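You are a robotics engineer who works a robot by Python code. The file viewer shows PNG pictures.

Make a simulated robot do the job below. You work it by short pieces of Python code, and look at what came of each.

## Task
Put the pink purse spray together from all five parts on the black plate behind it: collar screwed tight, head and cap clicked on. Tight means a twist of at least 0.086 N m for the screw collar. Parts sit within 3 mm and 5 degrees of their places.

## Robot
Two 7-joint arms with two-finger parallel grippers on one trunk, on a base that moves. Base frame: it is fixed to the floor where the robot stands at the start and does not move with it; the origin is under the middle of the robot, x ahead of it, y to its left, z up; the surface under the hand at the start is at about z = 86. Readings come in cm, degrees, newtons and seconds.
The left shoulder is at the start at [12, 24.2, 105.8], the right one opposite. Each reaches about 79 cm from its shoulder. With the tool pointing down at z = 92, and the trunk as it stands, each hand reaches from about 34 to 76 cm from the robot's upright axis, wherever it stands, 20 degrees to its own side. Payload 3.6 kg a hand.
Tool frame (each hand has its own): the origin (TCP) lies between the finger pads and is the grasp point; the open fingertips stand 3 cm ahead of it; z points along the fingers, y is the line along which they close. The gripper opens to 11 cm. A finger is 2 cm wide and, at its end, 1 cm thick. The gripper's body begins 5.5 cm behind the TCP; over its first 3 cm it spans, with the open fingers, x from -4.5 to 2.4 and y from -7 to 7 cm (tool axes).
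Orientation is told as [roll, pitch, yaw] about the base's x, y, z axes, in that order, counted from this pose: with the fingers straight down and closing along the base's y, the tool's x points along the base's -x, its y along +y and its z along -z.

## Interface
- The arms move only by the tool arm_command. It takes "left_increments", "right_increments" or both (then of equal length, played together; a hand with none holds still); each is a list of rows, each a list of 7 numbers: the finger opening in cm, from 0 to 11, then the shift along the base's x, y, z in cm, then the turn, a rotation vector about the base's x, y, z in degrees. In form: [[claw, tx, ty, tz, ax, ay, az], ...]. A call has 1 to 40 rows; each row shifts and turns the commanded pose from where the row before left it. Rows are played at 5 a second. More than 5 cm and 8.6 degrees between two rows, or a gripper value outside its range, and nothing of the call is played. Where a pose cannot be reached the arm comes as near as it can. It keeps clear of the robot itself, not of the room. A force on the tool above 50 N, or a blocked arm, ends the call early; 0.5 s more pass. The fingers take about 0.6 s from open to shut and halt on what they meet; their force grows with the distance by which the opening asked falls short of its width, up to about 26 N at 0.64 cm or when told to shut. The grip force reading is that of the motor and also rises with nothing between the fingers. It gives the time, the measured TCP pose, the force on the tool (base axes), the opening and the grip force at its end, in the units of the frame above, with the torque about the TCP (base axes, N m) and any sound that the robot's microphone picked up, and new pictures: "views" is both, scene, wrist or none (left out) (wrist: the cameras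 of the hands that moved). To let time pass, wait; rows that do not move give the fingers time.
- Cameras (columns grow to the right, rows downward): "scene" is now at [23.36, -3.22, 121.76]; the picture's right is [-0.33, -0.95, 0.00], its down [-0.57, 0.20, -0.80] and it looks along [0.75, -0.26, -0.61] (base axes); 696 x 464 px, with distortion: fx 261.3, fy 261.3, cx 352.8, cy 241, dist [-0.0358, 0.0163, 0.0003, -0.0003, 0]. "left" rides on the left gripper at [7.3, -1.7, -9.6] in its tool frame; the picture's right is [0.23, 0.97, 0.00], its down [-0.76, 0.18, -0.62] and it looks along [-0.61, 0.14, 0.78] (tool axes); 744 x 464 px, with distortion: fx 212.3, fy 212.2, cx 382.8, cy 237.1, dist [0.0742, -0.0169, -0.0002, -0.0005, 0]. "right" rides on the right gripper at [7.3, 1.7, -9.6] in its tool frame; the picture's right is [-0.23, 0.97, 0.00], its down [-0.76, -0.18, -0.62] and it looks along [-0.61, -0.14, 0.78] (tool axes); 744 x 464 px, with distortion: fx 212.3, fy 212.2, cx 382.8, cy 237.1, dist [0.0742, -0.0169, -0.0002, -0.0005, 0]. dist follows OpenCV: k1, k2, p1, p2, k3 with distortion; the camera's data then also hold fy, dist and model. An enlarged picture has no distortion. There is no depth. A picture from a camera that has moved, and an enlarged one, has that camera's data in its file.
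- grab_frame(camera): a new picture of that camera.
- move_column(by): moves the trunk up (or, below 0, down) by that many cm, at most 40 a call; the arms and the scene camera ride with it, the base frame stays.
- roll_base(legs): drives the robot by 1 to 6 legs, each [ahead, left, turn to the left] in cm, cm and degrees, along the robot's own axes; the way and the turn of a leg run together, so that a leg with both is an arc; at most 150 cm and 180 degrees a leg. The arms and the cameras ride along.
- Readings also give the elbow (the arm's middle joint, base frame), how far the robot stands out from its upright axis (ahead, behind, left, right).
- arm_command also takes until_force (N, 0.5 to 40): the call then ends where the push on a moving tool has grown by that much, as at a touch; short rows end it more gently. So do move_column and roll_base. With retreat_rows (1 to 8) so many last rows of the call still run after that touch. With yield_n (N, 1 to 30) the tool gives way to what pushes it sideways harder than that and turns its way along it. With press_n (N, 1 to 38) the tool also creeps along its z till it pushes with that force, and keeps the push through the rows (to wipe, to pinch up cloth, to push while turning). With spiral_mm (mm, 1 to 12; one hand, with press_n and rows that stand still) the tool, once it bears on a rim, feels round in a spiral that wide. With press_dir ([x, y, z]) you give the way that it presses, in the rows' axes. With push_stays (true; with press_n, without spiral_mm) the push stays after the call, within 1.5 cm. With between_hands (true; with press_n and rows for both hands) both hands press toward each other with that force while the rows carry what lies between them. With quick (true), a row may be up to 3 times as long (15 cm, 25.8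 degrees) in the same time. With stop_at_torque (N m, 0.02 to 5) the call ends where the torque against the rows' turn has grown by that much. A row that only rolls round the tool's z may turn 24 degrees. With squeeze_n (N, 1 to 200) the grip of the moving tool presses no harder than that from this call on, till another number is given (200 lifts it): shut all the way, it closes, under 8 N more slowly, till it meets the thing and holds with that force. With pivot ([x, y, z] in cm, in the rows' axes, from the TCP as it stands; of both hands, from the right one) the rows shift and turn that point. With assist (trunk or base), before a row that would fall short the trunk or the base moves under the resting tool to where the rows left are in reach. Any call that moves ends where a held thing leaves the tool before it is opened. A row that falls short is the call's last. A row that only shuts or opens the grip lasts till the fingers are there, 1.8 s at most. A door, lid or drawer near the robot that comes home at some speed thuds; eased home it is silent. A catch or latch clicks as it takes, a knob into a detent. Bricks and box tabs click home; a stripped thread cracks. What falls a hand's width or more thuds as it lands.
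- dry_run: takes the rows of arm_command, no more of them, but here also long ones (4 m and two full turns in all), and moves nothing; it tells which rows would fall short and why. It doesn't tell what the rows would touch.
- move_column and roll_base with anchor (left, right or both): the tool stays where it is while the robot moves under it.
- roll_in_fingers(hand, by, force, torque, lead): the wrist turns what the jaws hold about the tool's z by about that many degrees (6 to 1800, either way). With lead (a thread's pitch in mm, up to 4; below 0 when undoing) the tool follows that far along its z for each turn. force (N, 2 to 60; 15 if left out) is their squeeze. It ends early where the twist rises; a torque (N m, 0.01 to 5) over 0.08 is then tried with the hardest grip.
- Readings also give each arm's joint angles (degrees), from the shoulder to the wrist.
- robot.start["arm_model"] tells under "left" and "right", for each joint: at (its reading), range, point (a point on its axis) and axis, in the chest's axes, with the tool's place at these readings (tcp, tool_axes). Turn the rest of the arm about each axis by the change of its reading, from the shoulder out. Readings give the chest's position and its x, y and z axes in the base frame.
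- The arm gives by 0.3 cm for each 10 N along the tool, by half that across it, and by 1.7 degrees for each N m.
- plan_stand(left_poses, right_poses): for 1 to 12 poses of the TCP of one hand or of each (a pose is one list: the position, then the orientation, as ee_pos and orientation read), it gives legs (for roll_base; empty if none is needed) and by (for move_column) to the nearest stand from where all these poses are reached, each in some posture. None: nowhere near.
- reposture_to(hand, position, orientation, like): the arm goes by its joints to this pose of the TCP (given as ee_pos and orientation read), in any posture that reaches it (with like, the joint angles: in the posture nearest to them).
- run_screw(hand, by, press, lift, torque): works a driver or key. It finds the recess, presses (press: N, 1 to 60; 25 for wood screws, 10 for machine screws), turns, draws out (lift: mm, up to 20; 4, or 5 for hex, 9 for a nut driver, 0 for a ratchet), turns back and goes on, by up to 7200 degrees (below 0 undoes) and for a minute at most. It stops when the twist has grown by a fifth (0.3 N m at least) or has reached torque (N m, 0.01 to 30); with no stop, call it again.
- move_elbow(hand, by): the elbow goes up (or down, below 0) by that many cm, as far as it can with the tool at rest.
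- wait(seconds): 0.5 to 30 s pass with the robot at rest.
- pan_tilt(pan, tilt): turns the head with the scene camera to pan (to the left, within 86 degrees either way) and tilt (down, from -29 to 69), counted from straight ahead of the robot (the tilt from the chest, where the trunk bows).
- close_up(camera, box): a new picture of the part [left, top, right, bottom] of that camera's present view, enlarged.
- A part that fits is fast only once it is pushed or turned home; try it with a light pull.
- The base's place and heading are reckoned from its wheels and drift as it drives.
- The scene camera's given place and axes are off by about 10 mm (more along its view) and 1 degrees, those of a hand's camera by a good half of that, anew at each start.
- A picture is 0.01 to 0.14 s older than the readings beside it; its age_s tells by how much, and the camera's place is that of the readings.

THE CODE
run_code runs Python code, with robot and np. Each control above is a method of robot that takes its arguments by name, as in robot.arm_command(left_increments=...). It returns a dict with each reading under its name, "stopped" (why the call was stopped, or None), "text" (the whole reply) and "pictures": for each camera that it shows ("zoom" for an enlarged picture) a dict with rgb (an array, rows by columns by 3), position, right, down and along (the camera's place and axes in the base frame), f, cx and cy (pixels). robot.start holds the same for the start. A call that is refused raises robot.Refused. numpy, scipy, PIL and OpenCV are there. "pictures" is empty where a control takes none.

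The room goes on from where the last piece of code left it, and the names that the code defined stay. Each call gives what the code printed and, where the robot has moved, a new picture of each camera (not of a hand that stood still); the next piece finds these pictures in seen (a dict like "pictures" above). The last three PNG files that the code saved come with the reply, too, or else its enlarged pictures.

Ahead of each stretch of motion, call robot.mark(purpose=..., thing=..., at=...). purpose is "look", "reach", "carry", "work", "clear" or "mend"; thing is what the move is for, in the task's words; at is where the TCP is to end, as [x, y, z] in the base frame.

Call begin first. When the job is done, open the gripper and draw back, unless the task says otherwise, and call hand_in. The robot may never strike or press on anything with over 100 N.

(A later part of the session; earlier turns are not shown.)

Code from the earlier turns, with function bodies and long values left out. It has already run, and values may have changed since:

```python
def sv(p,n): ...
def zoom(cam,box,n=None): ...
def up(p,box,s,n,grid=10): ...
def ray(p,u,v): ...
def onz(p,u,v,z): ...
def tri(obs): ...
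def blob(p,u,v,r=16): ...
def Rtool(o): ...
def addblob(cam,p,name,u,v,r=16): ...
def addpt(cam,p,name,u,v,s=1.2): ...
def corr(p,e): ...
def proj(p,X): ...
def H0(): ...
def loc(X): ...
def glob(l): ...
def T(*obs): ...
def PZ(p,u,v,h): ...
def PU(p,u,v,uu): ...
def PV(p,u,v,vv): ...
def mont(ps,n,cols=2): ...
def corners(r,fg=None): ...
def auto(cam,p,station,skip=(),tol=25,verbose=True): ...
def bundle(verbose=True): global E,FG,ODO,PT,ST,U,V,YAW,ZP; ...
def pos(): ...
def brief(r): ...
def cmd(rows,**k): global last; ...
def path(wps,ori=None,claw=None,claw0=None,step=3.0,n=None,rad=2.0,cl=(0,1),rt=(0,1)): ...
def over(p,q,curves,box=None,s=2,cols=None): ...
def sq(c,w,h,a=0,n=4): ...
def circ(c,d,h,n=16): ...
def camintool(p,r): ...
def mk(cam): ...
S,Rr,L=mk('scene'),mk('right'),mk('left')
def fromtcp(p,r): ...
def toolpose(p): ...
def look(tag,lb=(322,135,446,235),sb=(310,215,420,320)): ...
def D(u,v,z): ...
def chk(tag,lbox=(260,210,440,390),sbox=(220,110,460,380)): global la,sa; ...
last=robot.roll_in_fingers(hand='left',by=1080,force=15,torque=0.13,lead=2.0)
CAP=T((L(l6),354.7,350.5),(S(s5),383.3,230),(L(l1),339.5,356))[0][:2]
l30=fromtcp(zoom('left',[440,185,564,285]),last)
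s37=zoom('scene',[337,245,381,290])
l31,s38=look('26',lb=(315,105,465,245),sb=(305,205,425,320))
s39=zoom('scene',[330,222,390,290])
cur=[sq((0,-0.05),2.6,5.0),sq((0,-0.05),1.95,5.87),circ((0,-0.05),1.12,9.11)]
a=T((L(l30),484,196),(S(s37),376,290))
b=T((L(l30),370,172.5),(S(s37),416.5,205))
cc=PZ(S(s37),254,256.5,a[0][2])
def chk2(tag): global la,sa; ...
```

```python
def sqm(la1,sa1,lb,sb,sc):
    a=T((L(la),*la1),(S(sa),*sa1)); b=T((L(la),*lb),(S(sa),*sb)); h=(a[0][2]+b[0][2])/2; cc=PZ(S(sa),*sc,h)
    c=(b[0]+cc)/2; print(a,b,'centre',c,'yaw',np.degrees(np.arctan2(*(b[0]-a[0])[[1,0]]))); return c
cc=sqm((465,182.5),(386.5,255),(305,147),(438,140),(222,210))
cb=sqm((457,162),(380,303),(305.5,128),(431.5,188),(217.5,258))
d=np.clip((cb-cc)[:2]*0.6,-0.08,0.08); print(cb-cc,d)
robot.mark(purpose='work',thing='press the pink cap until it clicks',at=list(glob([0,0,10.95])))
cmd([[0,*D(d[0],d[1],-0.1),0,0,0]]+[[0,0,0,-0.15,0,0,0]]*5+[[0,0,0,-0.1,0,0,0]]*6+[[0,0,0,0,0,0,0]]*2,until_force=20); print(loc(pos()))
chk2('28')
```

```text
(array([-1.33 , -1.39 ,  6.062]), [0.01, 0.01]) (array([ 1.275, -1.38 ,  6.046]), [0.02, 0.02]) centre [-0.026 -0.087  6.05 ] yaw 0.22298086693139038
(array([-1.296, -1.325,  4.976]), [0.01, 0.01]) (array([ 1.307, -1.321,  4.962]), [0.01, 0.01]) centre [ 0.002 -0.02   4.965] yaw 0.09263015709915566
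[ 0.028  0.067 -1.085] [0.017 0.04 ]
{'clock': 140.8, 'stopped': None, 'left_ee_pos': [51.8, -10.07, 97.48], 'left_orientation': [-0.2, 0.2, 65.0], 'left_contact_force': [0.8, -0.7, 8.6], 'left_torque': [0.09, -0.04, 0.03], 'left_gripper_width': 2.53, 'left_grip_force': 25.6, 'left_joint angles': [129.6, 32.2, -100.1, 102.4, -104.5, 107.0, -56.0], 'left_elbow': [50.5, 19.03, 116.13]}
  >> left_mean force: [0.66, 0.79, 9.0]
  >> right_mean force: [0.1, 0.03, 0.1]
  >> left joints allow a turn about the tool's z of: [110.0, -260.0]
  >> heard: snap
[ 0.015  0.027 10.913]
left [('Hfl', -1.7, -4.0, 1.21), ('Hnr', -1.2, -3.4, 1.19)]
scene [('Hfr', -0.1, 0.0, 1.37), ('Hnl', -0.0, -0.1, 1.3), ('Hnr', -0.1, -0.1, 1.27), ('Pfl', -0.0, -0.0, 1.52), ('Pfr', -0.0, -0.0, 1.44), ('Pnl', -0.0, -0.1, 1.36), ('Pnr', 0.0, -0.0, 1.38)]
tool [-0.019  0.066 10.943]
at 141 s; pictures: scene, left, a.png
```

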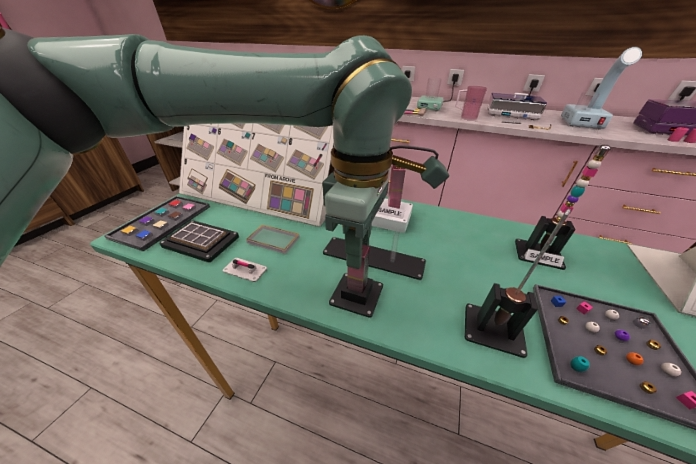

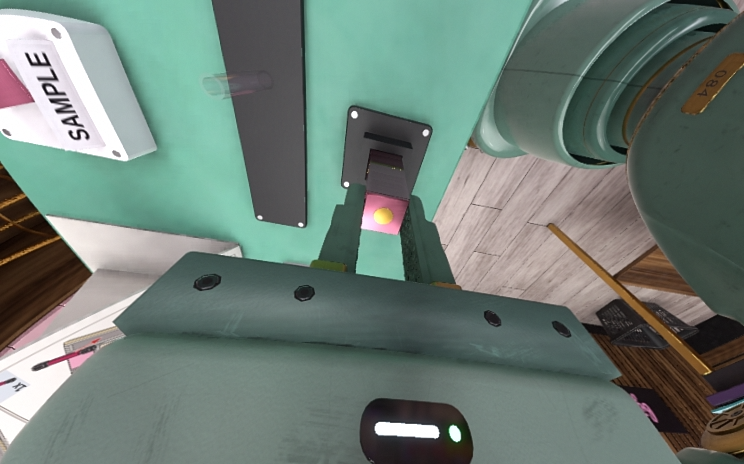

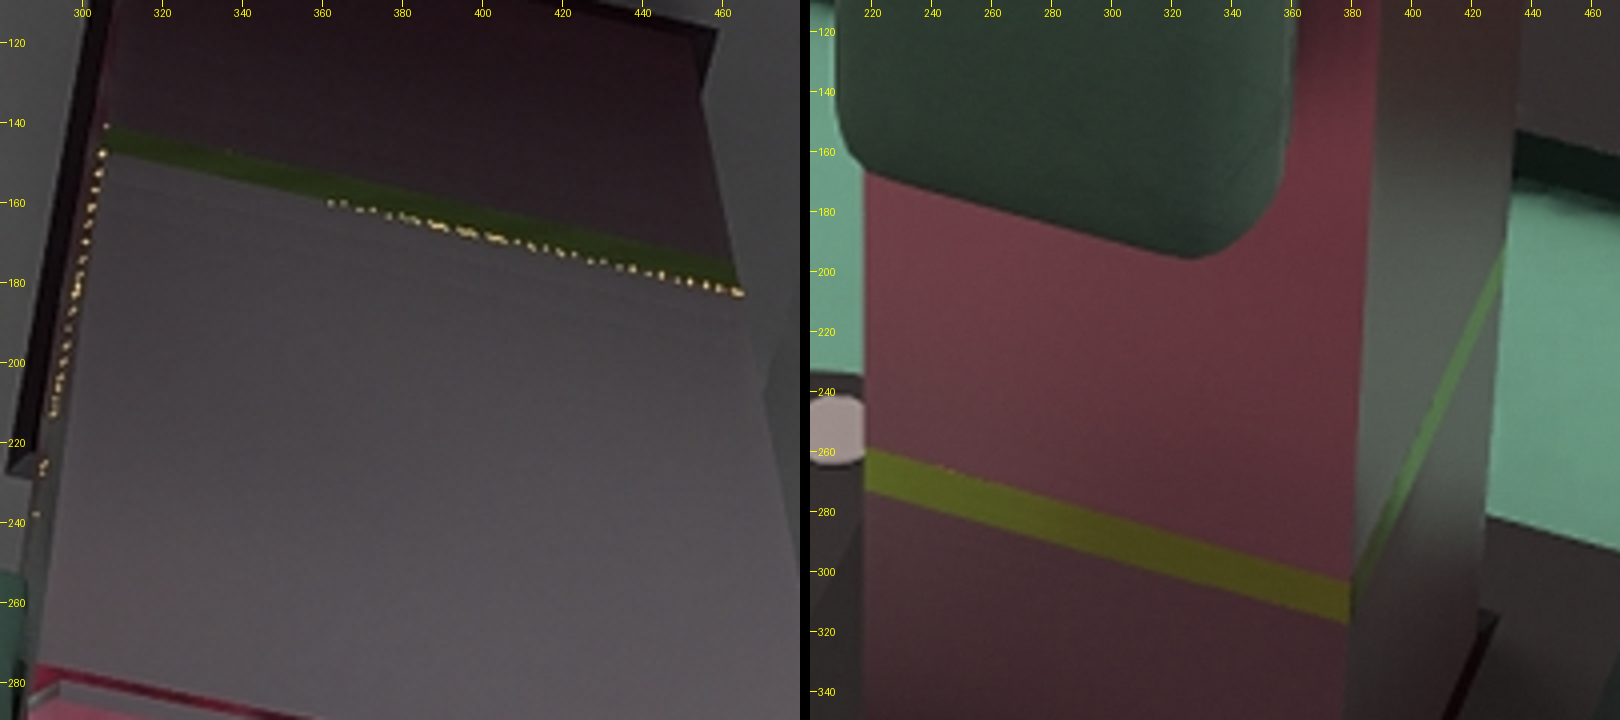

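```python
sa0,la0=sa,la
robot.mark(purpose='work',thing='light pull on the pink cap',at=list(glob([0,0,11.1])))
cmd([[0,0,0,0.3,0,0,0],[0,0,0,0.12,0,0,0],[0,0,0,0.08,0,0,0],[0,0,0,0,0,0,0],[0,0,0,0,0,0,0]]); print(loc(pos()))
chk2('29')
mont([over(sa0,S(sa0),[],box=(200,150,470,440),s=3),over(sa,S(sa),[],box=(200,150,470,440),s=3)],'a.png')
```

```text
{'clock': 141.9, 'stopped': None, 'left_ee_pos': [51.78, -10.08, 97.73], 'left_orientation': [-0.1, 0.1, 65.0], 'left_contact_force': [0.1, 0.1, -1.7], 'left_torque': [0.01, -0.02, 0.01], 'left_gripper_width': 2.53, 'left_grip_force': 25.9, 'left_joint angles': [129.9, 32.0, -100.1, 102.2, -104.4, 107.3, -56.2], 'left_elbow': [50.51, 18.91, 116.57]}
  >> left_mean force: [-0.32, -0.12, -1.37]
  >> right_mean force: [0.03, 0.02, -0.17]
  >> left joints allow a turn about the tool's z of: [110.0, -260.0]
[ 0.     0.011 11.163]
left [('Hfl', 0.2, -1.3, 1.25)]
scene [('Hfr', 0.0, 0.1, 1.36), ('Hnl', 0.0, 0.1, 1.26), ('Hnr', 0.0, 0.0, 1.28), ('Pfl', 0.0, 0.1, 1.49), ('Pfr', 0.0, 0.1, 1.4), ('Pnl', -0.0, 0.1, 1.35), ('Pnr', -0.0, 0.1, 1.39)]
tool [ 0.001  0.03  11.173]
at 142 s; pictures: scene, a.png
```

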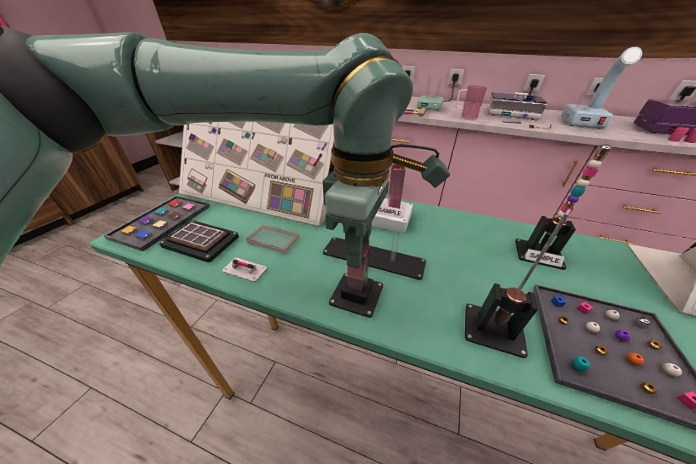

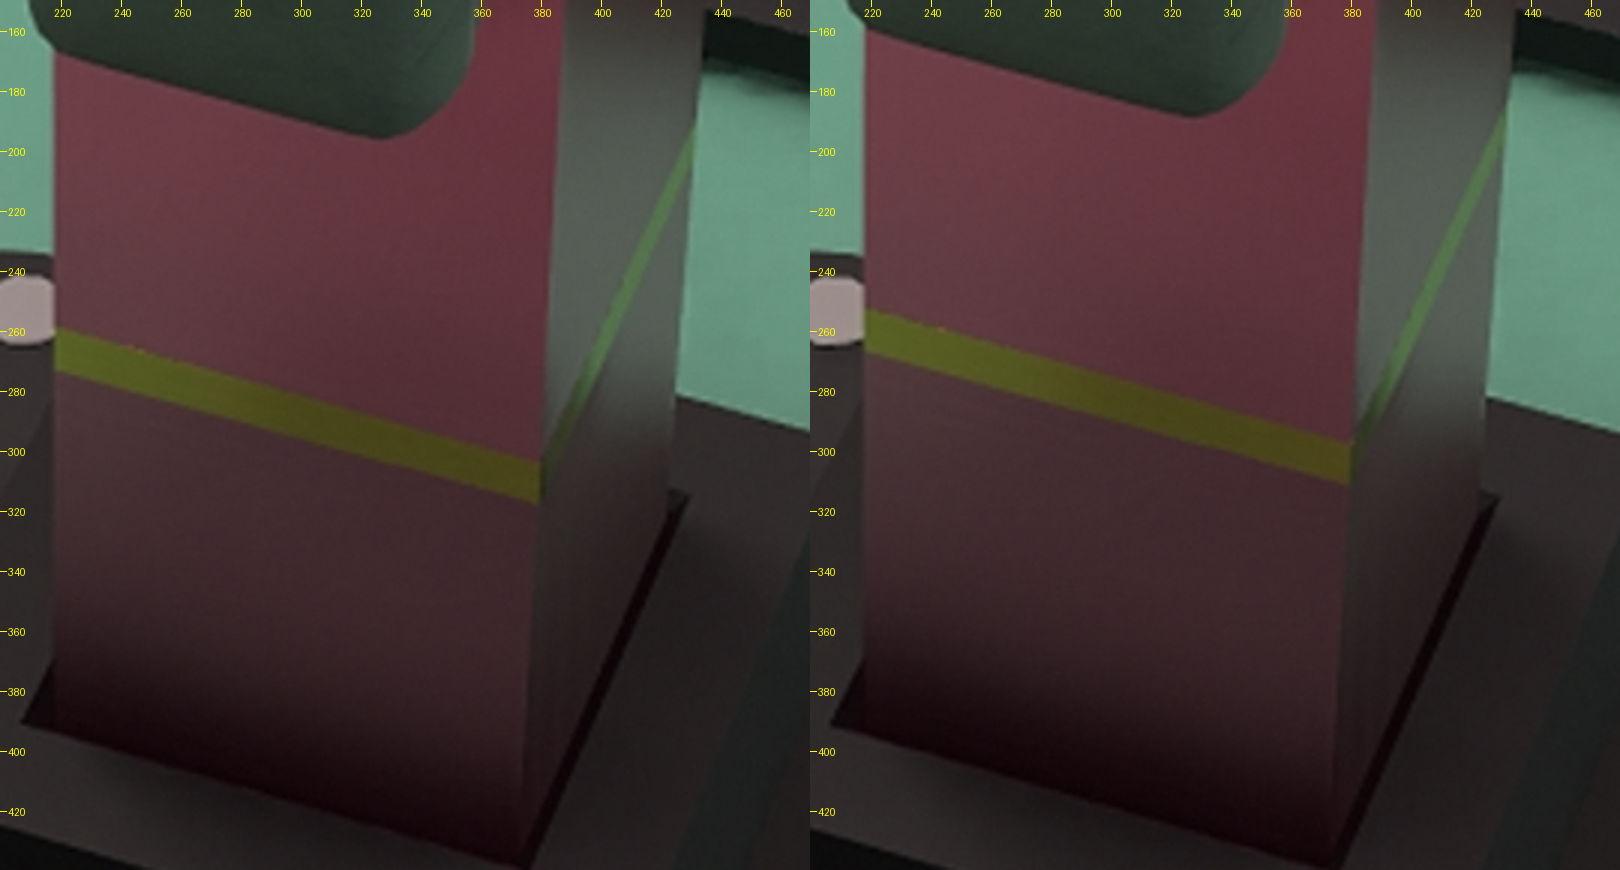

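```python
robot.mark(purpose='clear',thing='finished pink purse spray',at=list(glob([-3,6,25])))
cmd([[0,0,0,-0.22,0,0,0],[0,0,0,0,0,0,0],[5.0,0,0,0,0,0,0]]); print(loc(pos()))
p0=loc(pos())
cmd(path([glob([p0[0],p0[1],18]),glob([-3,6,25])],claw=8,claw0=5,rad=3)); print(loc(pos()))
sf=zoom('scene',[300,155,440,325]); sg=zoom('scene',[335,250,385,295]); lf=zoom('left',[290,60,450,190])
mont([sf,sg,lf,sa0],'a.png')
```

```text
{'clock': 142.9, 'stopped': None, 'left_ee_pos': [51.9, -9.99, 97.42], 'left_orientation': [-0.2, 0.0, 65.1], 'left_contact_force': [-0.4, 0.8, -0.7], 'left_torque': [-0.01, 0.04, 0.0], 'left_gripper_width': 5.01, 'left_grip_force': 0.0, 'left_joint angles': [129.7, 32.1, -100.2, 102.5, -104.6, 107.1, -56.0], 'left_elbow': [50.39, 19.09, 116.46]}
  >> left_mean force: [0.32, -0.06, 0.24]
  >> right_mean force: [0.45, -0.05, -0.07]
  >> left joints allow a turn about the tool's z of: [110.0, -260.0]
[ 0.073  0.144 10.854]
{'clock': 145.1, 'stopped': None, 'left_ee_pos': [51.47, -3.42, 111.6], 'left_orientation': [-0.2, 0.0, 65.1], 'left_contact_force': [-0.1, 0.1, 0.4], 'left_torque': [-0.02, -0.01, -0.05], 'left_gripper_width': 7.89, 'left_grip_force': 0.1, 'left_joint angles': [149.5, 38.1, -101.6, 97.0, -99.6, 126.6, -76.0], 'left_elbow': [45.92, 24.23, 123.54]}
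  >> left joints allow a turn about the tool's z of: [90.0, -260.0]
[-3.048  5.942 25.034]
at 145 s; pictures: scene, left, a.png
```

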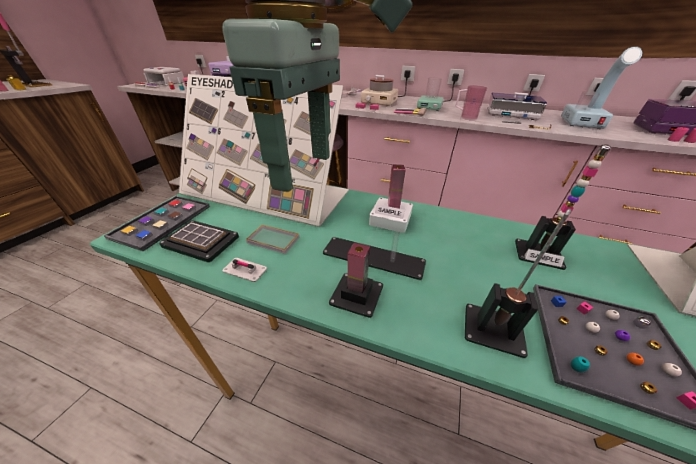

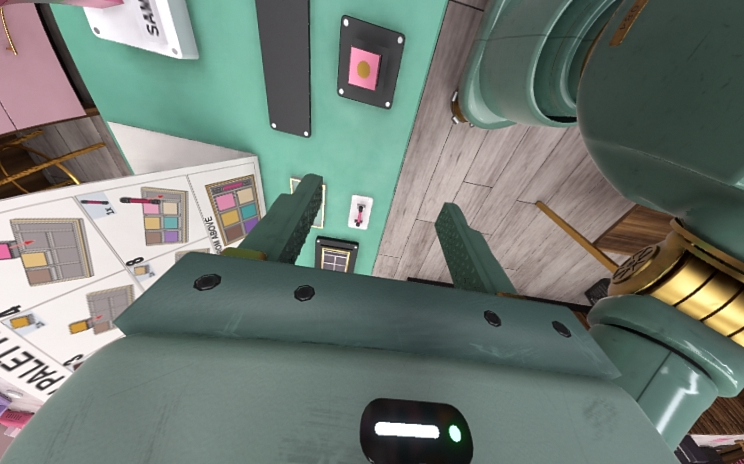

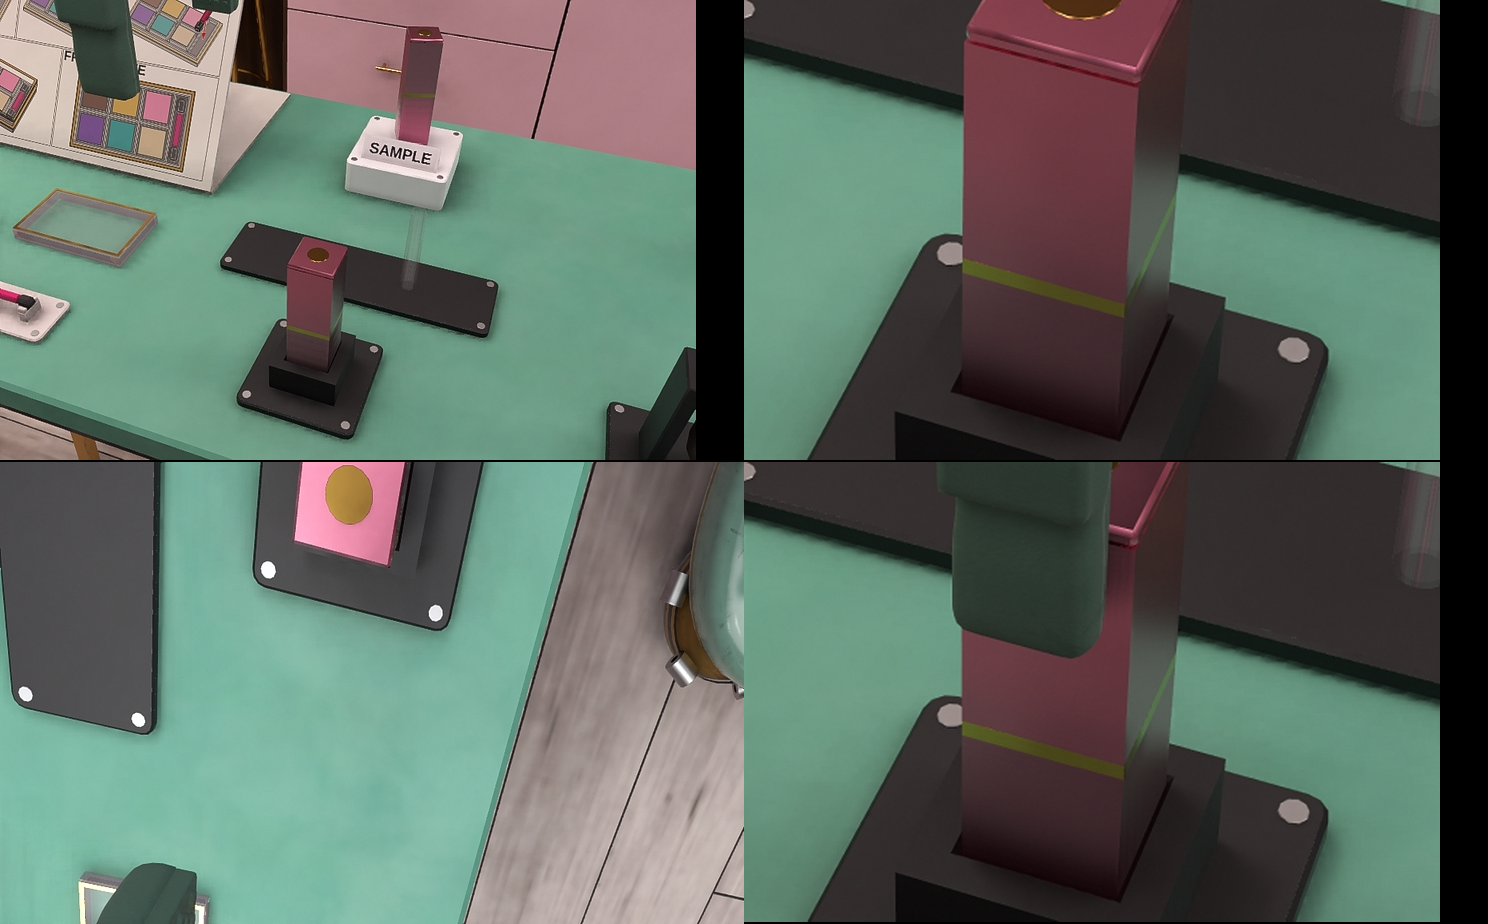

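Request:
hand_in()

```text
Handed in.
```

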